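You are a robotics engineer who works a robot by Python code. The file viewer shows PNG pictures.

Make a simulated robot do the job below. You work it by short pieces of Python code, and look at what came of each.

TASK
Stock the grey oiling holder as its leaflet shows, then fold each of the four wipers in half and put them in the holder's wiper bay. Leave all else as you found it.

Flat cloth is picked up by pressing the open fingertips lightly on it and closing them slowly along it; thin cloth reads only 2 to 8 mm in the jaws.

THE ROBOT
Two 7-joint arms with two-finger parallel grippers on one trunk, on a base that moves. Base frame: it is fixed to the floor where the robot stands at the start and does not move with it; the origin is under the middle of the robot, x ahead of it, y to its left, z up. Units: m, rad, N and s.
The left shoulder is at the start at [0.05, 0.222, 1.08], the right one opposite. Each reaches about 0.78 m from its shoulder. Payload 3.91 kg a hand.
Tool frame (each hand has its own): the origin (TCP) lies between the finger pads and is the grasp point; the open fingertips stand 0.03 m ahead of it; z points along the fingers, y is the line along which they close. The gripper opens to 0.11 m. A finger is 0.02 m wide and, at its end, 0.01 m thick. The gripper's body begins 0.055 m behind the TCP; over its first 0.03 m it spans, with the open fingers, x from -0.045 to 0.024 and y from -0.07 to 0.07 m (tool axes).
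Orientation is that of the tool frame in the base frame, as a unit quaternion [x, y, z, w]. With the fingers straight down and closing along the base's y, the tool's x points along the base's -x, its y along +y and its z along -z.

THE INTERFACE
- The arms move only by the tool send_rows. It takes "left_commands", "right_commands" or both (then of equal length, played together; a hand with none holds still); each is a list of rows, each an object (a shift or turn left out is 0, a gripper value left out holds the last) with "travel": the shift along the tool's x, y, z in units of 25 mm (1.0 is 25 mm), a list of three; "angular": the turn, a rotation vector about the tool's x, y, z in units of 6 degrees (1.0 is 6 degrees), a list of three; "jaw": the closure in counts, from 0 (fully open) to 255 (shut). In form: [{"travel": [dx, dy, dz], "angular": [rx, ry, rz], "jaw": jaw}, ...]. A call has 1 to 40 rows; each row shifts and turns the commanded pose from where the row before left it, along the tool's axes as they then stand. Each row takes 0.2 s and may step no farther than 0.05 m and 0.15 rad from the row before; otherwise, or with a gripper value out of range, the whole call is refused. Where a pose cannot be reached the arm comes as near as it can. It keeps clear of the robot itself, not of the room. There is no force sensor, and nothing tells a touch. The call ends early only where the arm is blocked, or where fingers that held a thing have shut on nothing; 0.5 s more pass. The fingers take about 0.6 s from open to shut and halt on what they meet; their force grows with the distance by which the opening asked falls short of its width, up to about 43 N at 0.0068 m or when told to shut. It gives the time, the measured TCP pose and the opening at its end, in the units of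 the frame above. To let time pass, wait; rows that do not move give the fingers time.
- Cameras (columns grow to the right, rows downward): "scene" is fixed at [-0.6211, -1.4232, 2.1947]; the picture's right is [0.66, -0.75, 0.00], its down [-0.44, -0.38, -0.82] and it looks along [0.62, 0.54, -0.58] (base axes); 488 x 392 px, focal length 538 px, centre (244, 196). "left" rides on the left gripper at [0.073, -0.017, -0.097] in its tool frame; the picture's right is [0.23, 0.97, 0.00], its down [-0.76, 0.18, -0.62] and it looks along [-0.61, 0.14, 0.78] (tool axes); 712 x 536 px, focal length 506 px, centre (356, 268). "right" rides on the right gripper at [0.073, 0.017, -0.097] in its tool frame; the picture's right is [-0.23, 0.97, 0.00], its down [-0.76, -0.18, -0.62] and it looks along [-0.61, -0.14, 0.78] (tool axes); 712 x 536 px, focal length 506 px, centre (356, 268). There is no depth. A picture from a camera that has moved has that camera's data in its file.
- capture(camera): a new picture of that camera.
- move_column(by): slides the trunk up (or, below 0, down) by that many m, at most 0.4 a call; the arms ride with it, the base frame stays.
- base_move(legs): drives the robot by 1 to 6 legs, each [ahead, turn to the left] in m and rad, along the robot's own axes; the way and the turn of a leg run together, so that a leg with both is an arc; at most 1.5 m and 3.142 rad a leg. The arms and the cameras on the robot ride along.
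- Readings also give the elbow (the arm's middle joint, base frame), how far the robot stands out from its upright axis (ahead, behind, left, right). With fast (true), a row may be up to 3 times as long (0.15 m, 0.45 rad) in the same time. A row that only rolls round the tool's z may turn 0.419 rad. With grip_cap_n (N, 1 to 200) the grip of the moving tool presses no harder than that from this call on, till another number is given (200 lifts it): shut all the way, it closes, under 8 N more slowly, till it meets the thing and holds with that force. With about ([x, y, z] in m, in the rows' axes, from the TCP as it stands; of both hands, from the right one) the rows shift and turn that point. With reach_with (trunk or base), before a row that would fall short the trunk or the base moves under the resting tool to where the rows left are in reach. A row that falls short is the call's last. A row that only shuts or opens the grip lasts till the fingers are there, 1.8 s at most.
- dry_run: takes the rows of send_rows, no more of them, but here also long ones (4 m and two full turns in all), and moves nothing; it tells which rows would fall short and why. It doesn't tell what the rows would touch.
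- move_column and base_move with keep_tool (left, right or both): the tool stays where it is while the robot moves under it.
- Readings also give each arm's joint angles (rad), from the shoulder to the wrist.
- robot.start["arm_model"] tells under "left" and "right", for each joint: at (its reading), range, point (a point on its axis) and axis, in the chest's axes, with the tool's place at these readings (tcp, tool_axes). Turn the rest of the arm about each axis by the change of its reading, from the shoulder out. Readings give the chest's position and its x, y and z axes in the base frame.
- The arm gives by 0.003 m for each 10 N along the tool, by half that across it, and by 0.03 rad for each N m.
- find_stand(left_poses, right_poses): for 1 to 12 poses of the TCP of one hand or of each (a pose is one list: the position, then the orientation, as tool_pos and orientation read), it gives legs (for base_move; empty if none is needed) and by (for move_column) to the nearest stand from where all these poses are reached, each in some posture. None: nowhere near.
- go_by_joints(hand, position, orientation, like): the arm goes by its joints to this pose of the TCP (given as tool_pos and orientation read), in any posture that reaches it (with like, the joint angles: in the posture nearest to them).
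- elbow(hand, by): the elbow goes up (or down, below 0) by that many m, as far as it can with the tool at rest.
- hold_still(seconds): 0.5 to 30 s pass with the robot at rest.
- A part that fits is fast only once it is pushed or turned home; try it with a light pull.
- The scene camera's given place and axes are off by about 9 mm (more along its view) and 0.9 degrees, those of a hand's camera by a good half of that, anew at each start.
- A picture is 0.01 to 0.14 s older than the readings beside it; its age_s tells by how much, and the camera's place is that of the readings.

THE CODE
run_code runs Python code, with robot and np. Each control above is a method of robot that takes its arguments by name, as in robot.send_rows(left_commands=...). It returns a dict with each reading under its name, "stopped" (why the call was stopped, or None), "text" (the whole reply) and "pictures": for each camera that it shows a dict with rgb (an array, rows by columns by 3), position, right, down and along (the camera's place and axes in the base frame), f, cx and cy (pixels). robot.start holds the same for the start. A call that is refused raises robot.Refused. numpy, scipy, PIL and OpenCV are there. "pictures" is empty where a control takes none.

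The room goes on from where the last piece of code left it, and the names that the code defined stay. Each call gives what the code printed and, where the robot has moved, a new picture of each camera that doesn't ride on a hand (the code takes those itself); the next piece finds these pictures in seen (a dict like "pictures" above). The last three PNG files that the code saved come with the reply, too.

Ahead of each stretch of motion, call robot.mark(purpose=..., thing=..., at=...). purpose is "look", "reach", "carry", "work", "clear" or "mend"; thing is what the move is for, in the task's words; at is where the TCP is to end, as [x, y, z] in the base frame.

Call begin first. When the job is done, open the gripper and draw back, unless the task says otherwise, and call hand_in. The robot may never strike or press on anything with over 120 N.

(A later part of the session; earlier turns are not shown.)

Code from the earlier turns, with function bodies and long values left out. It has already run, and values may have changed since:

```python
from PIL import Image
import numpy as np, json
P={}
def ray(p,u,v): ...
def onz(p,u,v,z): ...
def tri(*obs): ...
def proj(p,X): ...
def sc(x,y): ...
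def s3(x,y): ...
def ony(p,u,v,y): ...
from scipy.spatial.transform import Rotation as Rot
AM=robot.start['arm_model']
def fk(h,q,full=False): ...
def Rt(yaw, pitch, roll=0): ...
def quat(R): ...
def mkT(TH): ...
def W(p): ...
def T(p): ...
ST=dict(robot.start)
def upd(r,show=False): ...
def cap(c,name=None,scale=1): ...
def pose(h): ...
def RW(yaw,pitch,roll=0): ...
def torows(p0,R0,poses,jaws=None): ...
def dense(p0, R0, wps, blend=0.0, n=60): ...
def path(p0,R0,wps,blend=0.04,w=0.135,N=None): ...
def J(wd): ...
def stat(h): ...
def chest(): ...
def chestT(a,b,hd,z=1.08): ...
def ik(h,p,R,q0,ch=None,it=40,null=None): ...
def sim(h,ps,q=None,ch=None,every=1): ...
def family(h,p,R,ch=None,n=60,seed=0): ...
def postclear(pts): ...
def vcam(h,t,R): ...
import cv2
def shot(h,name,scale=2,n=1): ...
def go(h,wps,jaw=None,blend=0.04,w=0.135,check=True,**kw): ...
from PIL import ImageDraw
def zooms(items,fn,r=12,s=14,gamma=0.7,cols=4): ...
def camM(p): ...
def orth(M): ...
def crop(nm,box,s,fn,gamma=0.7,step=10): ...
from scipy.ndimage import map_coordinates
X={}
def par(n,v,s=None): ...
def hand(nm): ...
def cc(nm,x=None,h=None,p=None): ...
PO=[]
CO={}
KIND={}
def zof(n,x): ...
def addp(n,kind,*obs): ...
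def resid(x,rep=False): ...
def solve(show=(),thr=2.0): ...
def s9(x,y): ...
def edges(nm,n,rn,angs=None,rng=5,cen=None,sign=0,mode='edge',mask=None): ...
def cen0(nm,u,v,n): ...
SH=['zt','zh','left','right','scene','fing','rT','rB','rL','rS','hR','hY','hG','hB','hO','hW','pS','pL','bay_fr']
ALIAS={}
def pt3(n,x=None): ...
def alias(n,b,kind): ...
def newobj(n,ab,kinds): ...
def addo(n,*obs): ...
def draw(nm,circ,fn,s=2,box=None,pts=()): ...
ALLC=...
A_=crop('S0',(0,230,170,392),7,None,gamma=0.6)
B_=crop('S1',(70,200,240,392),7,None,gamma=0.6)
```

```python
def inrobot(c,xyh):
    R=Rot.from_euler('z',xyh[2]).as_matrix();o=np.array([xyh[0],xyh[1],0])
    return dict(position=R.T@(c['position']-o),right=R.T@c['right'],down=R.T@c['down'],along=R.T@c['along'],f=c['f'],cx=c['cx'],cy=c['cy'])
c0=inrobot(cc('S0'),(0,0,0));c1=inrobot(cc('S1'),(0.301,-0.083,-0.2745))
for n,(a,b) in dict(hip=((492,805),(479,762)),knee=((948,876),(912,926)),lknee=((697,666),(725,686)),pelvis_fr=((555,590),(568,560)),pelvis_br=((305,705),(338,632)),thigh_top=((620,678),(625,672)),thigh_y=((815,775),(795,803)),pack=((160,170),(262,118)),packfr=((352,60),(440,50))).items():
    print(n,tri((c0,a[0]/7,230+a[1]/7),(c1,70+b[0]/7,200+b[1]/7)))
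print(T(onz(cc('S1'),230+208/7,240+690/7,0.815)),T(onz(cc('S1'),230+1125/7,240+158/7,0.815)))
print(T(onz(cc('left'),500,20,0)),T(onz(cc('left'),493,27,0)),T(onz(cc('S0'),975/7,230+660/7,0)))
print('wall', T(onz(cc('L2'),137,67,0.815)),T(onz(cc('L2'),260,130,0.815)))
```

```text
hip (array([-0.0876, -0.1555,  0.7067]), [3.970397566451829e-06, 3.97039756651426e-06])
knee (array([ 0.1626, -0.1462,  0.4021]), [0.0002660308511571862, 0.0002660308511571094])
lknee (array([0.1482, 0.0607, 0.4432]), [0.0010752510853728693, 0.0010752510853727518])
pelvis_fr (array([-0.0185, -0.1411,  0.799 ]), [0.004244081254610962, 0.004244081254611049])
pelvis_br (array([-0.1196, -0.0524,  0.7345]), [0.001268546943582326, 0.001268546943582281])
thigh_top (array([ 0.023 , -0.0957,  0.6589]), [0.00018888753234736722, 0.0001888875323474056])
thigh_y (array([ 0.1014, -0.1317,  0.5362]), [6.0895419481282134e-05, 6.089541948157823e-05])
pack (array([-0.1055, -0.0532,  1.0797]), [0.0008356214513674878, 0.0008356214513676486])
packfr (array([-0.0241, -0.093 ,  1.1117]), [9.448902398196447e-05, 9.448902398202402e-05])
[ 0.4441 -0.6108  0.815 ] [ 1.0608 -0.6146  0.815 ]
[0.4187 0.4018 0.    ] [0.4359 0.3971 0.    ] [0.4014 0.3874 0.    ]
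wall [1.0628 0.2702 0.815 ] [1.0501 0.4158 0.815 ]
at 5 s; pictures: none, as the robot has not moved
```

```python
p0,R0=pose('left')
t1=W([0.79,0.03,1.10]);R1_=RW(-10,45,0)
ps=path(p0,R0,[(t1,R1_)])
q=sim('left',ps,every=3)
print(robot.dry_run(left_commands=torows(p0,R0,ps))['text'])
ch=chestT(0.32,-0.16,-38)
c,C=chest();t2=ch[0]+ch[1]@C.T@(t1-c);R2=ch[1]@C.T@R1_
print(T(t2))
seq=[('red',[0.759,-0.5625,0.886],-40,45),('hR',[1.008,0.2,0.89],10,45),('yel',[0.79,-0.38,0.886],-20,45),('hY',[1.008,0.12,0.89],5,45),('grn',[0.777,0.443,0.886],45,45),('hG',[1.008,0.04,0.89],0,45),
('blue',[0.77,0.327,0.875],40,20),('hB',[0.92,0.2,0.88],15,20),('or',[0.827,-0.25,0.875],-35,20),('hO',[0.92,0.12,0.88],15,20),('wh',[0.794,-0.469,0.875],-45,20),('hW',[0.92,0.04,0.88],15,20),('fS',[0.99,-0.317,0.88],-30,25),('pS',[0.816,0.171,0.91],0,25),('fL',[0.91,-0.482,0.88],-45,25),('pL',[0.816,0.07,0.91],0,25)]
pp,RR=t2,R2
for n,t,yw,pt in seq:
    R=RW(yw,pt);ps2=path(pp,RR,[(W(t)+[0,0,0.08],R),(W(t),R)],N=10);pc=9
    for p_,R_ in ps2: q,e,pts=ik('left',p_,R_,q,ch);pc=min(pc,postclear(pts))
    print(n,'err %.4f'%e,np.round(q,2),pts[3].round(3),'post %.3f'%pc);pp,RR=W(t)+[0,0,0.08],R
```

```text
0 err 0.0000 q [ 2.47  0.55 -1.97  2.05 -1.34  1.72 -0.99] elb [0.544 0.347 1.281] post 0.109
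3 err 0.0000 q [ 2.45  0.54 -1.96  1.96 -1.28  1.64 -0.69] elb [0.549 0.345 1.279] post 0.112
6 err 0.0000 q [ 2.43  0.55 -1.95  1.91 -1.26  1.52 -0.36] elb [0.551 0.346 1.276] post 0.112
9 err 0.0000 q [ 2.43  0.55 -1.95  1.89 -1.27  1.39 -0.01] elb [0.551 0.348 1.275] post 0.111
12 err 0.0000 q [ 2.43  0.55 -1.96  1.91 -1.34  1.25  0.4 ] elb [0.551 0.346 1.276] post 0.112
15 err 0.0000 q [ 2.45  0.51 -1.99  1.93 -1.46  1.12  0.86] elb [0.551 0.337 1.282] post 0.118
18 err 0.0000 q [ 2.46  0.44 -2.03  1.94 -1.62  1.05  1.39] elb [0.554 0.317 1.29 ] post 0.131
every row is in reach
[ 0.7272 -0.4118  1.0996]
red err 0.0000 [ 1.89 -0.1  -2.25  1.3  -1.96  0.87  1.68] [ 0.693 -0.226  1.159] post 0.420
hR err 0.0000 [ 2.68  2.18 -2.22  1.64 -2.42  1.2   0.4 ] [0.605 0.22  0.934] post 0.247
yel err 0.0001 [ 2.    0.32 -2.27  1.94 -2.17  1.22  2.13] [ 0.755 -0.118  1.188] post 0.258
hY err 0.0001 [ 2.65  2.09 -2.38  1.77 -2.42  1.19  0.61] [0.62  0.225 0.954] post 0.254
grn err 0.0143 [ 2.89  2.54 -1.35  1.66 -2.83  1.54 -0.14] [0.562 0.168 0.855] post 0.178
hG err 0.0000 [ 2.54  1.84 -2.54  1.85 -2.38  1.08  0.92] [0.655 0.228 1.014] post 0.257
blue err 0.0001 [ 1.88  2.54 -1.65  1.89 -2.01  1.48  0.69] [0.436 0.267 1.007] post 0.133
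hB err 0.0000 [ 1.78  2.02 -1.75  1.72 -1.87  1.32  0.66] [0.582 0.269 1.053] post 0.126
or err 0.0000 [ 1.6   1.04 -1.7   2.04 -1.92  1.31  1.11] [0.781 0.074 1.083] post 0.212
hO err 0.0000 [ 1.75  1.9  -1.77  1.87 -1.91  1.35  0.93] [0.614 0.258 1.062] post 0.228
wh err 0.0001 [ 1.58  0.31 -1.67  1.37 -1.83  1.27  0.99] [ 0.769 -0.136  1.081] post 0.261
hW err 0.0001 [ 1.73  1.72 -1.78  1.94 -1.94  1.39  1.19] [0.66  0.234 1.072] post 0.280
fS err 0.0000 [ 1.58  0.72 -1.68  1.25 -1.82  1.14  0.74] [ 0.794 -0.018  1.08 ] post 0.316
pS err 0.0001 [ 1.97  2.41 -1.67  2.19 -1.9   1.48  0.42] [0.478 0.27  0.998] post 0.137
fL err 0.0000 [ 1.57  0.25 -1.7   0.91 -1.73  1.1   0.6 ] [ 0.761 -0.153  1.079] post 0.173
pL err 0.0001 [ 2.    2.19 -1.81  2.38 -1.99  1.54  0.84] [0.541 0.271 1.011] post 0.167
at 5 s; pictures: scene
```

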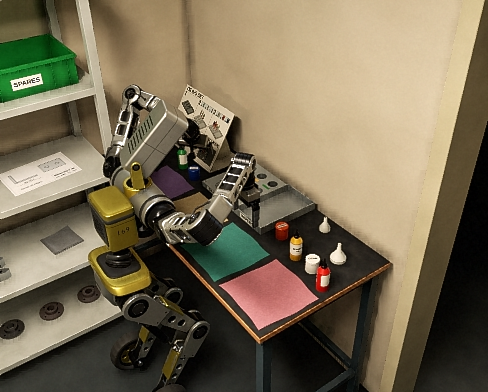

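```python
t1=W([0.82,-0.02,1.09]);R1_=RW(8,45,0)
p0,R0=pose('left');ps=path(p0,R0,[(t1,R1_)]);sim('left',ps,every=5)
robot.mark(purpose='reach',thing='red oil bottle',at=t1.tolist())
go('left',[(t1,R1_)])
shot('left','L3',n=3);draw('L3',ALLC,'a.png',2)
```

```text
0 err 0.0000 q [ 2.47  0.54 -1.98  2.05 -1.35  1.72 -0.98] elb [0.546 0.344 1.282] post 0.111
5 err 0.0000 q [ 2.43  0.46 -1.97  1.9  -1.3   1.58 -0.42] elb [0.558 0.324 1.283] post 0.128
10 err 0.0000 q [ 2.41  0.39 -1.97  1.81 -1.33  1.41  0.2 ] elb [0.565 0.304 1.286] post 0.142
15 err 0.0000 q [ 2.41  0.28 -2.01  1.75 -1.43  1.26  0.9 ] elb [0.571 0.272 1.292] post 0.161
20 err 0.0000 q [ 2.4   0.1  -2.05  1.64 -1.55  1.21  1.64] elb [0.577 0.219 1.295] post 0.185
left 21 rows; off [0.3644 0.1752 0.2   ] mm 0.38 deg
left T [ 0.8204 -0.0198  1.0902] z-axis [ 0.7044  0.0985 -0.703 ] x-axis [0.6957 0.1009 0.7112] grip 0.1099 elbow [0.5781 0.2194 1.293 ] q [2.4, 0.103, -2.049, 1.635, -1.559, 1.215, 1.641] chest [ 0.3126 -0.0076  1.0798]
at 10 s; pictures: scene, L3.png, a.png
```

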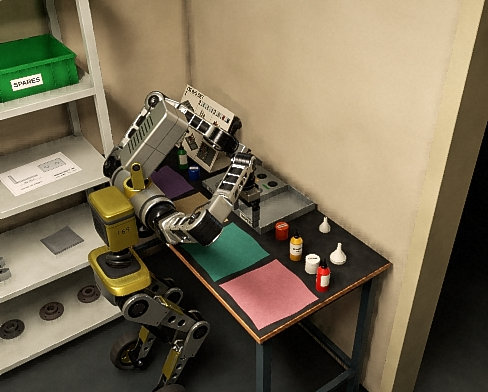

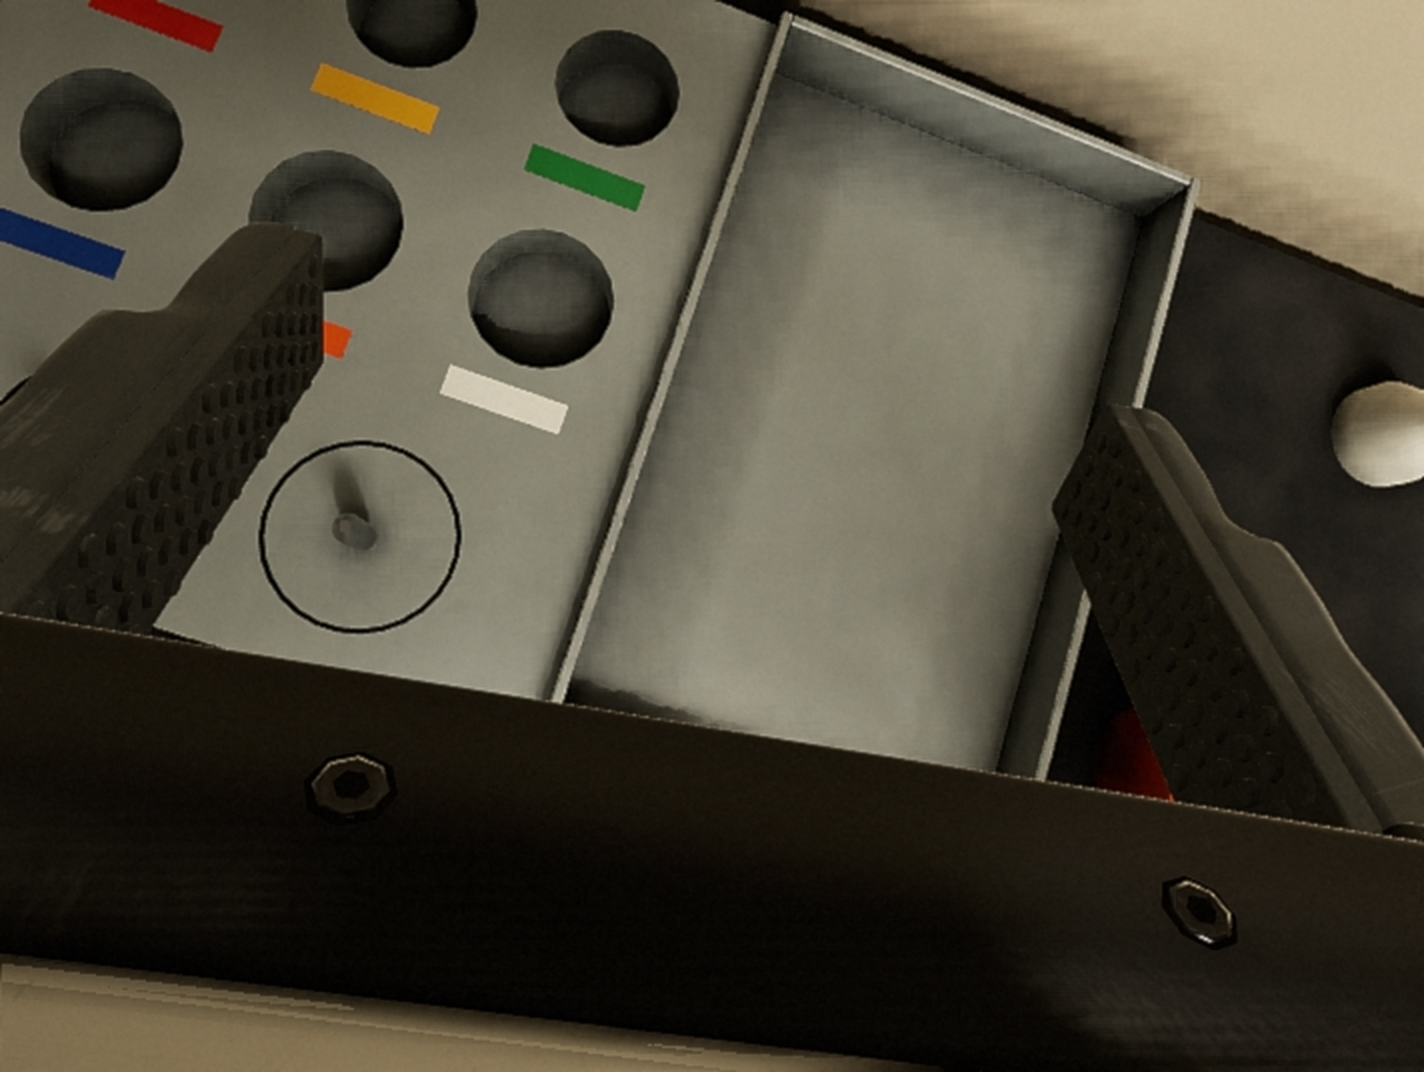

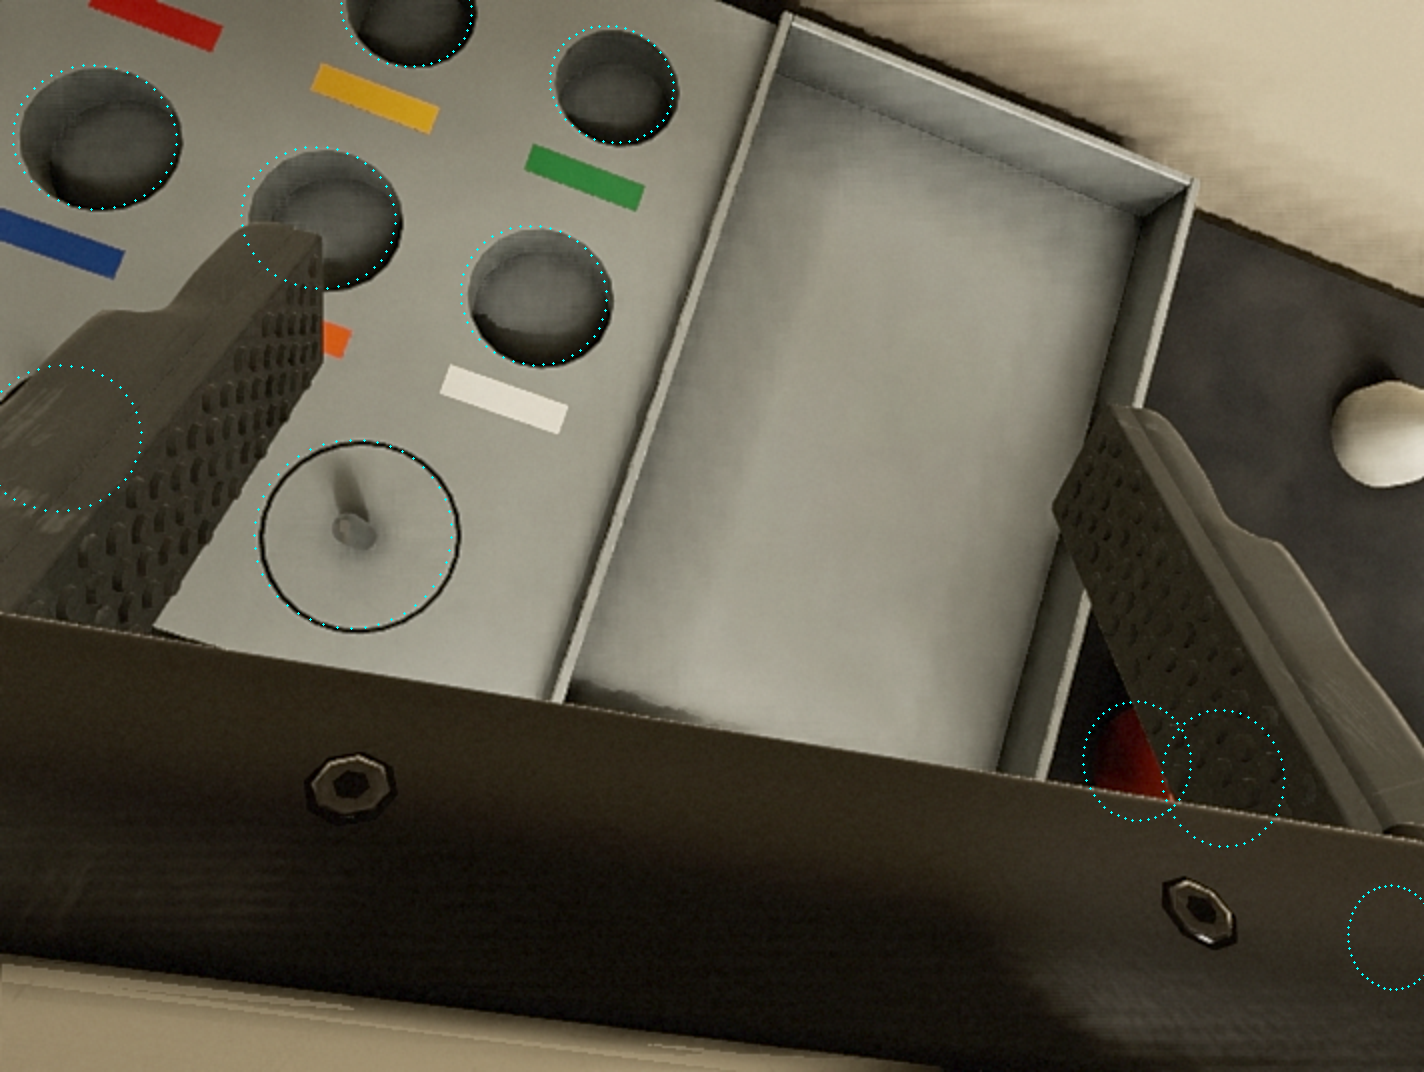

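```python
fm=np.zeros((536,712),np.uint8)
cv2.fillPoly(fm,[np.array([(0,195),(50,152),(82,152),(118,108),(145,108),(165,115),(165,184),(80,314),(585,395),(522,254),(552,198),(580,202),(616,257),(645,267),(712,380),(712,536),(0,536)],np.int32)],1)
def free(u): return fm[int(np.clip(u[1],0,535)),int(np.clip(u[0],0,711))]==0
HR=dict(hR='rB',hY='rB',hG='rB',hB='rT',hO='rT',hW='rT')
def addholes(nm,names,rng=5,mask=free):
    for n in names:
        e=edges(nm,n,HR[n],sign=1,rng=rng,mask=mask) if n in HR else edges(nm,n,dict(pL='rL',pS='rS')[n],mode='dark',rng=rng,mask=mask)
        if len(e)>8: CO[(n,HR.get(n) or dict(pL='rL',pS='rS')[n],nm)]=e
        print(n,len(e),end='; ')
addholes('L3',['hY','hG','hB','hO','hW','pL'])
addp('wb1','h',('L1',360+153/4,120+674/4),('L3',284.2,203.0));PO[-1]=('wb1','L3',279.6,217.2)
addp('wb2','h',('L1',360+388/4,120+713/4),('L3',220.2,196.5))
addp('wb3','h',('L1',360+370/4,120+757/4),('L3',224.8,182.2))
addp('wb4','h',('L1',360+139/4,120+719/4),('L3',284.2,203.0))
addp('rb1','h',('L2',140.5,18.5),('L3',107.5,26.5));addp('rb2','h',('L2',134,25),('L3',111.5,13))
addp('bay_br','f',('L3',600,91),s9(1080,430))
zooms([(o[1],o[2],o[3]) for o in PO if o[0] in('wb1','wb2','wb3','wb4','rb1','rb2','bay_br')],'a.png',r=8,s=16,cols=5)
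solve(SH+['bay_br'])
```

```text
hY 31; hG 60; hB 60; hO 41; hW 60; pL 60; cost 346.4 762
  big ('pri', 'left') [ 1.   0.5 -2.1  1.4 -3.  -1.1]
  big ('pri', 'fing') [0.2 9.3 0.2 4.2]
  big ('pri', 'v_L1') [ 1.6  0.4 -1.5 -1.5  6.3 -0.7]
  big ('pri', 'v_L2') [ -2.1  -1.7 -16.1   2.2  -4.6   0.1]
  big ('pri', 'v_L3') [-2.2 -2.1  0.3  1.2 -2.1 -0.3]
  big ('y_nr', 'S0') [0.7 2. ]
  big ('y_fr', 'S0') [-2.2 -1.6]
  big ('leaf_foot', 'S0') [4.5 5.8]
  big ('hR', 'S0') [7.4 7.6]
  big ('hB', 'S0') [-2.  -2.3]
  big ('pS', 'S0') [-2.6 -0.9]
  big ('tWHt', 'S0') [0.6 2.9]
  big ('tBHt', 'S0') [2.5 6.1]
  big ('bYHn', 'S0') [ 1.  -2.8]
  big ('tO', 'R1') [-2.2 -0.2]
  big ('rb1', 'L3') [-37.1  -0.5]
  big ('rb2', 'L2') [-2.  -0.1]
  big ('rb2', 'L3') [-35.7  -0.4]
zt [0.818] +- [2.9]
zh [0.8399] +- [3.2]
left [ 0.0041  0.0022 -0.0082  0.0096 -0.0209 -0.0079] +- [0.7 1.2 2.3 2.4 3.4 1.9]
right [-0.0059  0.0071 -0.005   0.0046  0.003   0.0005] +- [0.7 1.3 2.2 3.3 3.9 2.2]
scene [-0.0114 -0.003  -0.0123  0.0009  0.0076  0.0139] +- [8.1 7.7 6.5 3.3 3.5 2.9]
fing [0.0102 0.0587 0.0301 0.0021] +- [0.2 1.  0.7 1.1]
rT [0.0274] +- [0.2]
rB [0.0241] +- [0.2]
rL [0.0343] +- [0.3]
rS [0.0259] +- [0.4]
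hR [1.0078 0.1802] +- [3.1 2.6]
hY [1.0144 0.1276] +- [2.5 1.8]
hG [1.0142 0.0442] +- [2.5 1.4]
hB [0.923  0.2117] +- [2.  2.3]
hO [0.9227 0.1275] +- [2.  1.8]
hW [0.9227 0.044 ] +- [1.9 1.3]
pS [0.8153 0.18  ] +- [1.6 2.1]
pL [0.8154 0.0754] +- [1.5 1.4]
bay_fr [ 0.762  -0.194   0.8543] +- [1.5 1.3 3. ]
bay_br [ 1.059  -0.1914  0.8543] +- [2.7 1.7 3.5]
at 10 s; pictures: a.png
```

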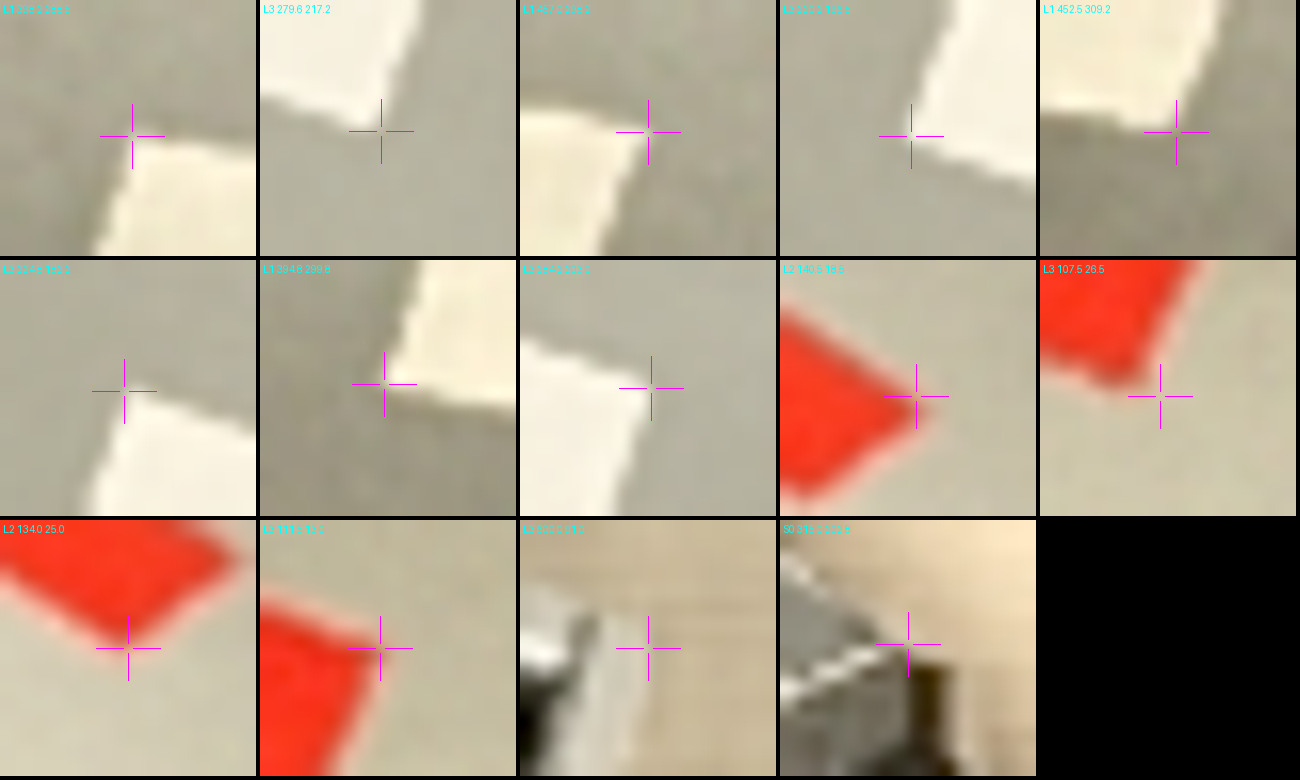

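```python
PO[:]=[o for o in PO if o[0] not in('rb1','rb2')]
for k in('rb1','rb2'): X.pop(k)
solve(())
solve(SH+['bay_br','bR','bY','bG','Hs','Hn','Ht'])
```

```text
cost 39.3 754
  big ('pri', 'left') [ 0.6  0.4  0.5  0.7 -2.1 -0.7]
  big ('tWHt', 'S0') [0.1 2.7]
  big ('bYHn', 'S0') [ 0.4 -2.8]
cost 39.3 754
  big ('pri', 'left') [ 0.6  0.4  0.5  0.7 -2.1 -0.7]
  big ('tWHt', 'S0') [0.1 2.7]
  big ('bYHn', 'S0') [ 0.4 -2.8]
zt [0.8161] +- [1.9]
zh [0.8441] +- [1.9]
left [ 0.0023  0.0014  0.0021  0.0047 -0.0144 -0.0048] +- [0.4 0.7 1.1 2.  1.9 1.7]
right [-0.0051  0.0067  0.0045  0.0032  0.0022  0.0006] +- [0.6 0.7 1.1 3.  3.6 2.2]
scene [-0.002  -0.001  -0.0029  0.0015  0.0042  0.0179] +- [6.7 6.7 5.6 2.8 2.9 2.5]
fing [0.0096 0.0553 0.0301 0.0003] +- [0.1 0.4 0.7 0.5]
rT [0.0262] +- [0.1]
rB [0.0233] +- [0.1]
rL [0.0329] +- [0.2]
rS [0.0247] +- [0.3]
hR [1.0071 0.1984] +- [2.1 1.3]
hY [1.0061 0.1168] +- [1.7 1. ]
hG [1.0058 0.0369] +- [1.6 0.7]
hB [0.9186 0.1973] +- [1.3 1.3]
hO [0.9182 0.1172] +- [1.3 1. ]
hW [0.9179 0.0372] +- [1.2 0.7]
pS [0.8153 0.1679] +- [1.  1.2]
pL [0.8151 0.0678] +- [0.9 0.8]
bay_fr [ 0.7654 -0.1924  0.852 ] +- [1.1 1.  2.1]
bay_br [ 1.0535 -0.1933  0.852 ] +- [1.8 1.1 2.1]
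bR [ 0.7586 -0.5626] +- [2.2 2.1]
bY [ 0.7892 -0.3807] +- [1.6 1.2]
bG [0.7773 0.4424] +- [1.5 2.7]
Hs [0.0857] +- [0.8]
Hn [0.1417] +- [0.9]
Ht [0.0546] +- [0.8]
at 10 s; pictures: none, as the robot has not moved
```

```python
robot.mark(purpose='reach',thing='red oil bottle',at=W([0.73,-0.46,1.09]).tolist())
r=upd(robot.base_move(legs=[[-0.232,0],[0,-0.565],[0.29,0]]))
def base():
    c,C=chest();print('base',T(c),np.degrees(np.arctan2(*T(C[:,0])[[1,0]])).round(1))
base();stat('left');stat('right')
shot('left','L4',n=3);draw('L4',ALLC,'a.png',2)
```

```text
STOPPED stopped in leg 3: the robot was blocked (the scanner: something stands in the base's way); the commanded pose is now the measured one
base [ 0.2704 -0.131   1.0798] -34.1
left T [ 0.6927 -0.4125  1.0899] z-axis [ 0.6459 -0.2944 -0.7044] x-axis [ 0.6414 -0.2911  0.7098] grip 0.1099 elbow [ 0.6157 -0.0804  1.293 ] q [2.4, 0.105, -2.049, 1.637, -1.56, 1.215, 1.639] chest [ 0.2704 -0.131   1.0798]
right T [ 0.3261 -0.5558  1.1088] z-axis [ 0.  0. -1.] x-axis [-0.8275  0.5615  0.    ] grip 0.1099 elbow [ 0.0436 -0.5467  1.243 ] q [0.148, 2.124, 0.372, 2.063, -0.831, 1.717, -2.527] chest [ 0.2704 -0.131   1.0798]
at 19 s; pictures: scene, L4.png, a.png
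```

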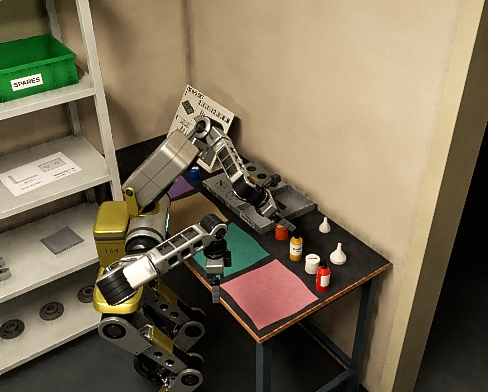

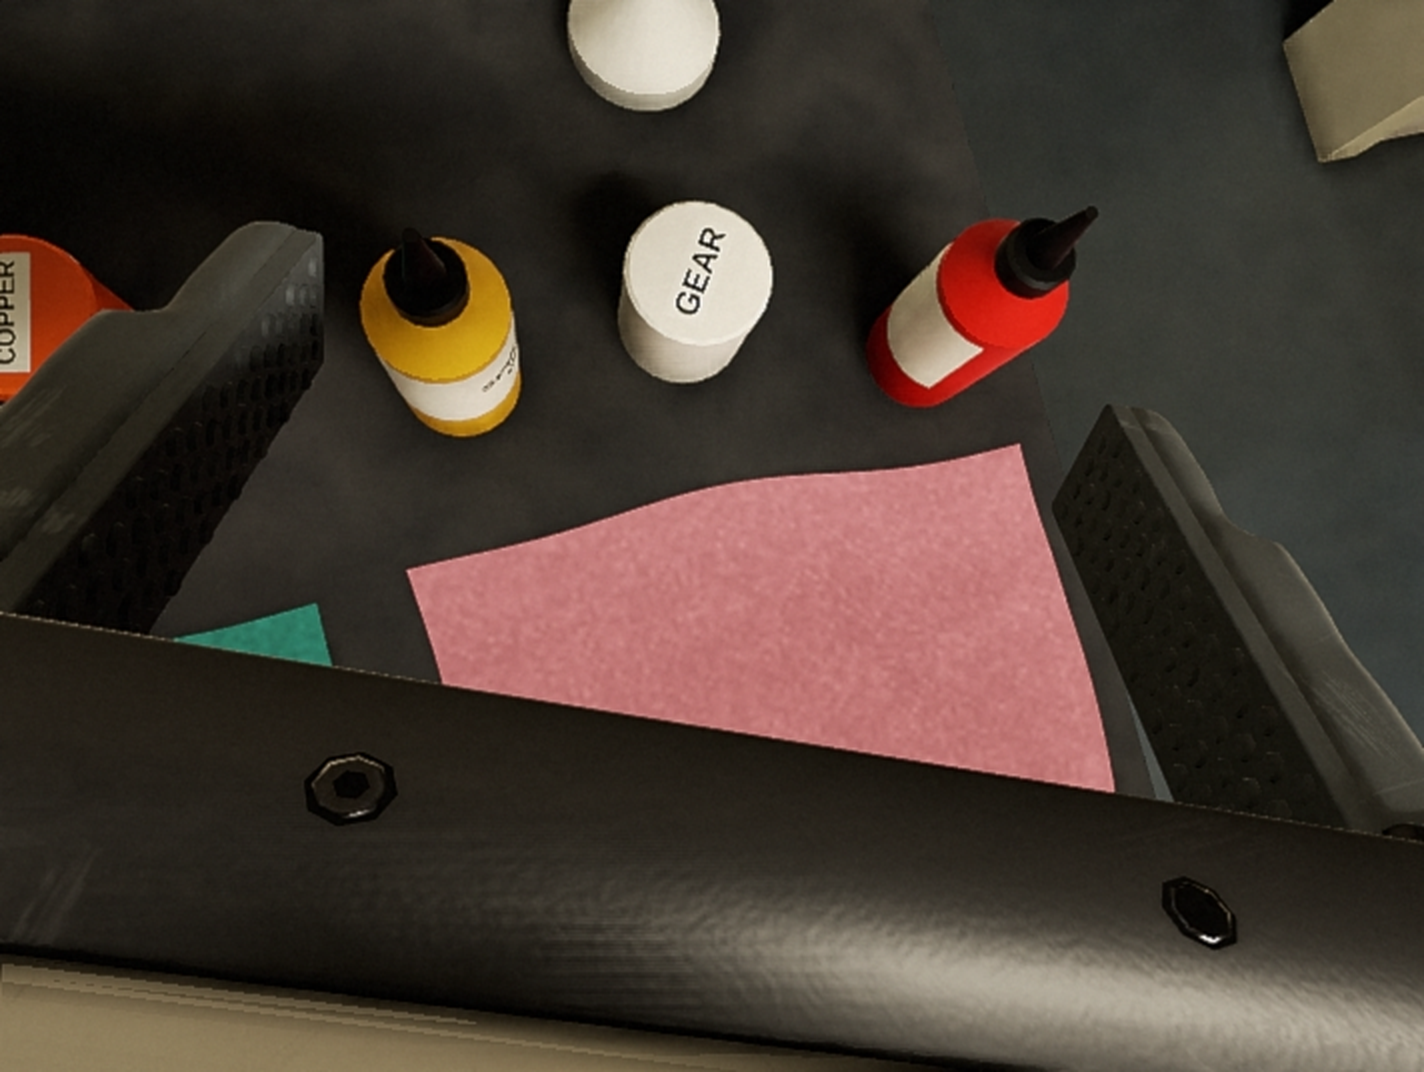

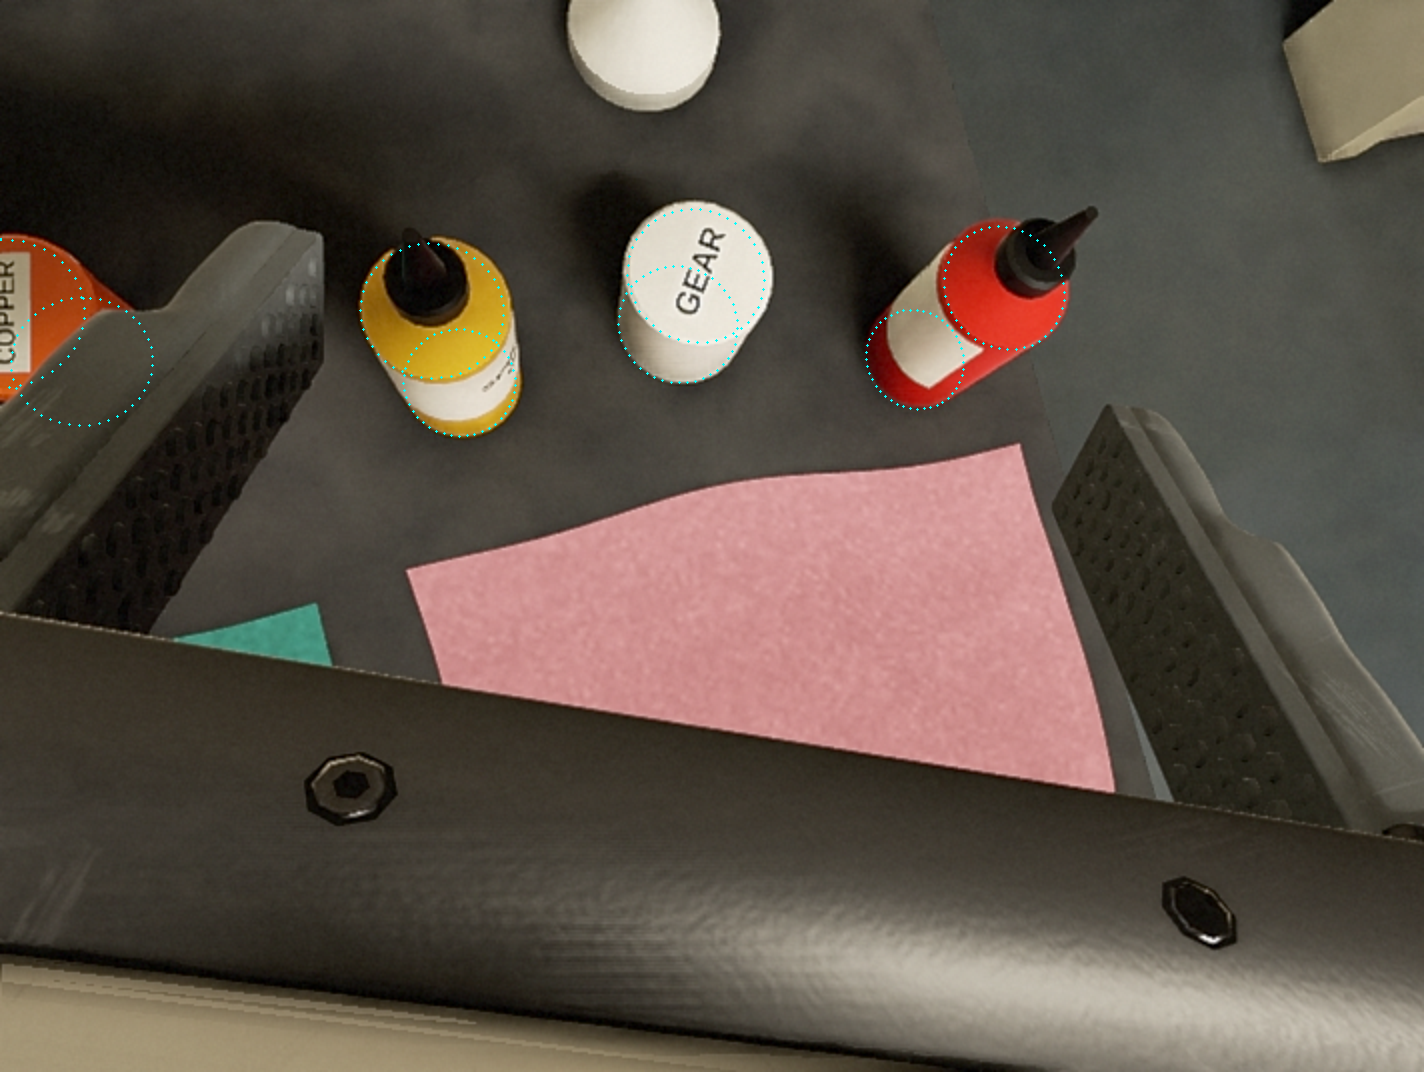

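```python
SO={}
_resid0=resid
def resid(x,rep=False):
    out=_resid0(x,True)
    for (n,rn,nm),uv in SO.items():
        c=cc(nm,x);cen=pt3(n,x)
        d=c['along']+np.outer((uv[:,0]-c['cx'])/c['f'],c['right'])+np.outer((uv[:,1]-c['cy'])/c['f'],c['down'])
        o=cen[:2]-c['position'][:2];L=np.linalg.norm(d[:,:2],axis=1)
        dist=np.abs(d[:,0]*o[1]-d[:,1]*o[0])/L;t=(d[:,:2]@o)/L**2
        out.append((('sil',n,nm),(dist-x[rn][0])*c['f']/np.abs(t)/0.4*np.sqrt(min(1,6/len(uv)))))
    return out if rep else np.concatenate([e for l,e in out])
def edge_at(img,u,nv,rng,sign=0,ch=None):
    tv=np.array([-nv[1],nv[0]]);s=np.arange(-rng,rng+0.01,0.2);U=u+np.outer(s,nv)
    if U.min()<1 or U[:,0].max()>710 or U[:,1].max()>534: return None
    pr=np.stack([np.mean([map_coordinates(img[...,k],[U[:,1]-0.5+j*tv[1],U[:,0]-0.5+j*tv[0]],order=1) for j in(-1,0,1)],0) for k in range(3)],1)
    g=np.gradient(pr,axis=0);g=np.linalg.norm(g,axis=1) if sign==0 else sign*g.sum(1)
    i=np.argmax(g)
    if i<3 or i>len(s)-4: return None
    lo=max(0,i-6);w=np.clip(g[lo:i+7]-0.5*g[i],0,None)
    if w.sum()<=0: return None
    return u+nv*(s[lo:i+7]@w/w.sum())
def sil(nm,n,rn,z0,z1,rng=4,sides=(1,-1),mask=free):
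    c=cc(nm);cen=pt3(n);r=X[rn][0];img=cv2.GaussianBlur(P[nm]['rgb'].astype(np.float32),(0,0),0.6);out=[]
    o=c['position'][:2]-cen[:2];D=np.linalg.norm(o)
    if D<1.3*r: return np.zeros((0,2))
    a0=np.arctan2(o[1],o[0]);da=np.arccos(r/D)
    for sd in sides:
        e=np.array([np.cos(a0+sd*da),np.sin(a0+sd*da),0])
        for z in np.linspace(z0,z1,10):
            q=cen+e*r+[0,0,z];u=proj(c,q);tv=proj(c,q+[0,0,1e-3])-u;tv/=np.linalg.norm(tv);nv=np.array([tv[1],-tv[0]])
            if nv@(proj(c,q+1e-3*e)-u)<0: nv=-nv
            if mask is not None and not mask(u): continue
            p=edge_at(img,u,nv,rng)
            if p is not None: out.append(p)
    return np.array(out)
def nearangs(nm,n,half=70):
    o=T(cc(nm)['position']-pt3(n));a=np.degrees(np.arctan2(o[1],o[0]));return np.arange(a-half,a+half+1,7)
X['rb'][0]=0.022;X['rt'][0]=0.025
addo('p_fl',('L4',203.3,284.8));addo('g_fr',('L4',158.6,301.5));addp('p_fr','c',('L4',510,221.7),s9(1118,1295))
addo('bRHn',('L4',547,105.3));addo('bYHn',('L4',205,117.5))
for nm,ns in [('L4',['bR','bY']),('R1',['bY']),('L2',['bG'])]:
    for n in ns:
        SO[(n,'rb',nm)]=sil(nm,n,'rb',0.01,0.08,mask=None)
        CO[(n+'Hs','rb',nm)]=edges(nm,n+'Hs','rb',angs=nearangs(nm,n,60),rng=2.5)
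for nm,ns in [('L4',['tW']),('R1',['tW','tO']),('L2',['tB'])]:
    for n in ns:
        if nm!='L2': SO[(n,'rt',nm)]=sil(nm,n,'rt',0.008,0.05,mask=None)
        CO[(n+'Ht','rt',nm)]=edges(nm,n+'Ht','rt',angs=nearangs(nm,n,75)+180,rng=3)
PO[:]=[o for o in PO if not(o[0] in('bY','bG','tW','tO','bYHs','bGHs','tWHt','tOHt','tBHt') and o[1]!='S0')]
solve(['zt','zh','left','rb','rt','rB','rT','bR','bY','bG','tW','tO','tB','Hs','Hn','Ht','hR'])
im=draw('L4',ALLC,None,4,(160,80,570,240));d=ImageDraw.Draw(im)
for k,uv in list(SO.items())+list(CO.items()):
    if k[2]=='L4':
        for u in (uv-[160,80])*4: d.ellipse([u[0]-2,u[1]-2,u[0]+2,u[1]+2],fill=(255,0,255))
im.save('a.png')
```

```text
cost 120.8 1009
  big ('pri', 'left') [ 0.6  0.3  0.5  0.7 -2.  -0.5]
  big ('bGHn', 'L2') [0.  3.7]
  big ('bYHn', 'S0') [ 0.8 -3.4]
  big ('bRHn', 'L4') [-2.5  2.8]
  big ('bYHs', 'L4') 3.3
  big ('bYHs', 'R1') 3.8
  big ('tOHt', 'R1') 7.8
  big ('sil', 'bR', 'L4') 5.1
  big ('sil', 'bY', 'R1') 2.4
  big ('sil', 'bG', 'L2') 3.3
  big ('sil', 'tW', 'R1') 4.8
zt [0.8162] +- [1.8]
zh [0.8437] +- [1.8]
left [ 0.0023  0.0012  0.002   0.0048 -0.0142 -0.0037] +- [0.3 0.6 1.1 1.7 1.5 1.5]
rb [0.0222] +- [0.1]
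rt [0.0254] +- [0.1]
rB [0.0233] +- [0.1]
rT [0.0263] +- [0.1]
bR [ 0.7594 -0.5608] +- [1.  1.2]
bY [ 0.7891 -0.3818] +- [1.  0.6]
bG [0.7776 0.4425] +- [1.4 2.6]
tW [ 0.7948 -0.4706] +- [1.1 0.9]
tO [ 0.8252 -0.253 ] +- [1.4 0.8]
tB [0.7701 0.3257] +- [1.4 2.2]
Hs [0.0865] +- [0.9]
Hn [0.144] +- [1.]
Ht [0.0562] +- [1.1]
hR [1.0075 0.1985] +- [2.  1.2]
at 19 s; pictures: a.png
```

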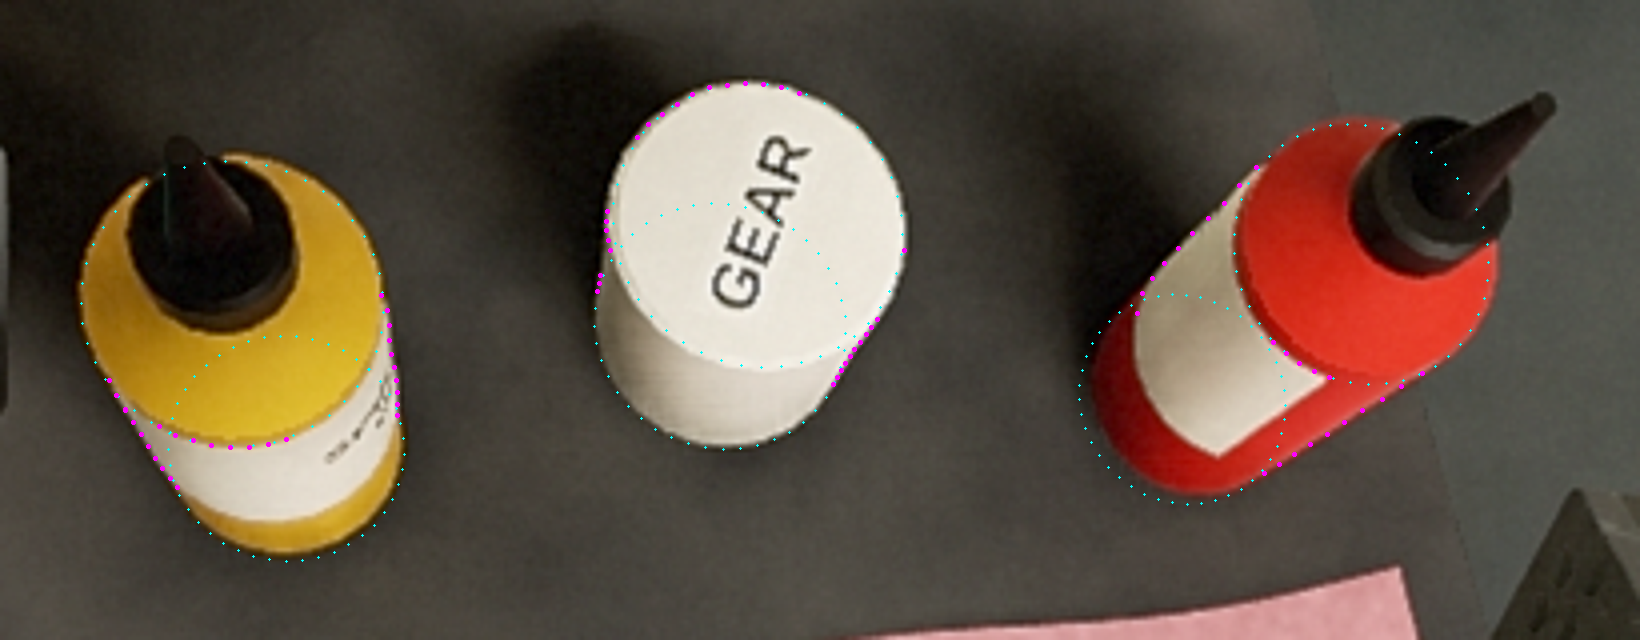

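```python
for k in [('bYHs','rb','L4'),('bRHs','rb','L4'),('bYHs','rb','R1'),('tOHt','rt','R1')]: CO.pop(k,None)
def simsum(h,wps,q=None,start=None,ch=None,blend=0.04):
    p0,R0=pose(h) if start is None else start;q=ST[h+'_joint angles'] if q is None else q
    ps=path(p0,R0,wps,blend);pc=9;ez=9;em=0;rg=np.array(AM[h]['range']);lm=9
    for p_,R_ in ps:
        q,e,pts=ik(h,p_,R_,q,ch);pc=min(pc,postclear(pts));ez=min(ez,pts[3][2]);em=max(em,e);lm=min(lm,(q-rg[:,0]).min(),(rg[:,1]-q).min())
    print('  n',len(ps),'err %.4f'%em,np.round(q,2),'elb',pts[3].round(3),'minz %.3f post %.3f lim %.2f'%(ez,pc,lm))
    return q,ps[-1]
ZT=0.816;GB=0.068
def ob(n,z): return W([X[n][0],X[n][1],z])
Rg=RW(-50,45);g=ob('bR',ZT+GB)
pre=g-0.03*Rg[:,2]+[0,0,0.035]
q,s=simsum('left',[(pre,Rg),(g,Rg)])
Rh=RW(12,45)
q,s=simsum('left',[(g+[0,0,0.16],Rg),(ob('hR',ZT+GB+0.12),Rh),(ob('hR',ZT+GB),Rh)],q,s)
robot.mark(purpose='reach',thing='red oil bottle',at=g.tolist())
go('left',[(pre,Rg,0.04)],jaw=J(0.072))
shot('left','L5',n=3);draw('L5',ALLC,'a.png',2,pts=[pt3('bRHn')])
```

```text
n 6 err 0.0002 [ 1.74 -0.16 -2.19  0.93 -1.78  0.66  1.14] elb [ 0.641 -0.188  1.117] minz 1.117 post 0.375 lim 0.25
  n 24 err 0.0001 [ 2.39  1.64 -2.54  1.44 -2.2   0.84  0.9 ] elb [0.608 0.268 1.062] minz 1.053 post 0.214 lim 0.03
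left 6 rows; off [-0.386   0.4338 -0.3132] mm 0.27 deg
left T [ 0.7454 -0.5441  0.9399] z-axis [ 0.4569 -0.5393 -0.7074] x-axis [ 0.4572 -0.5398  0.7068] grip 0.0721 elbow [ 0.6496 -0.1668  1.161 ] q [1.885, -0.075, -2.128, 1.122, -1.773, 0.747, 1.182] chest [ 0.2704 -0.1309  1.0798]
at 21 s; pictures: scene, L5.png, a.png
```

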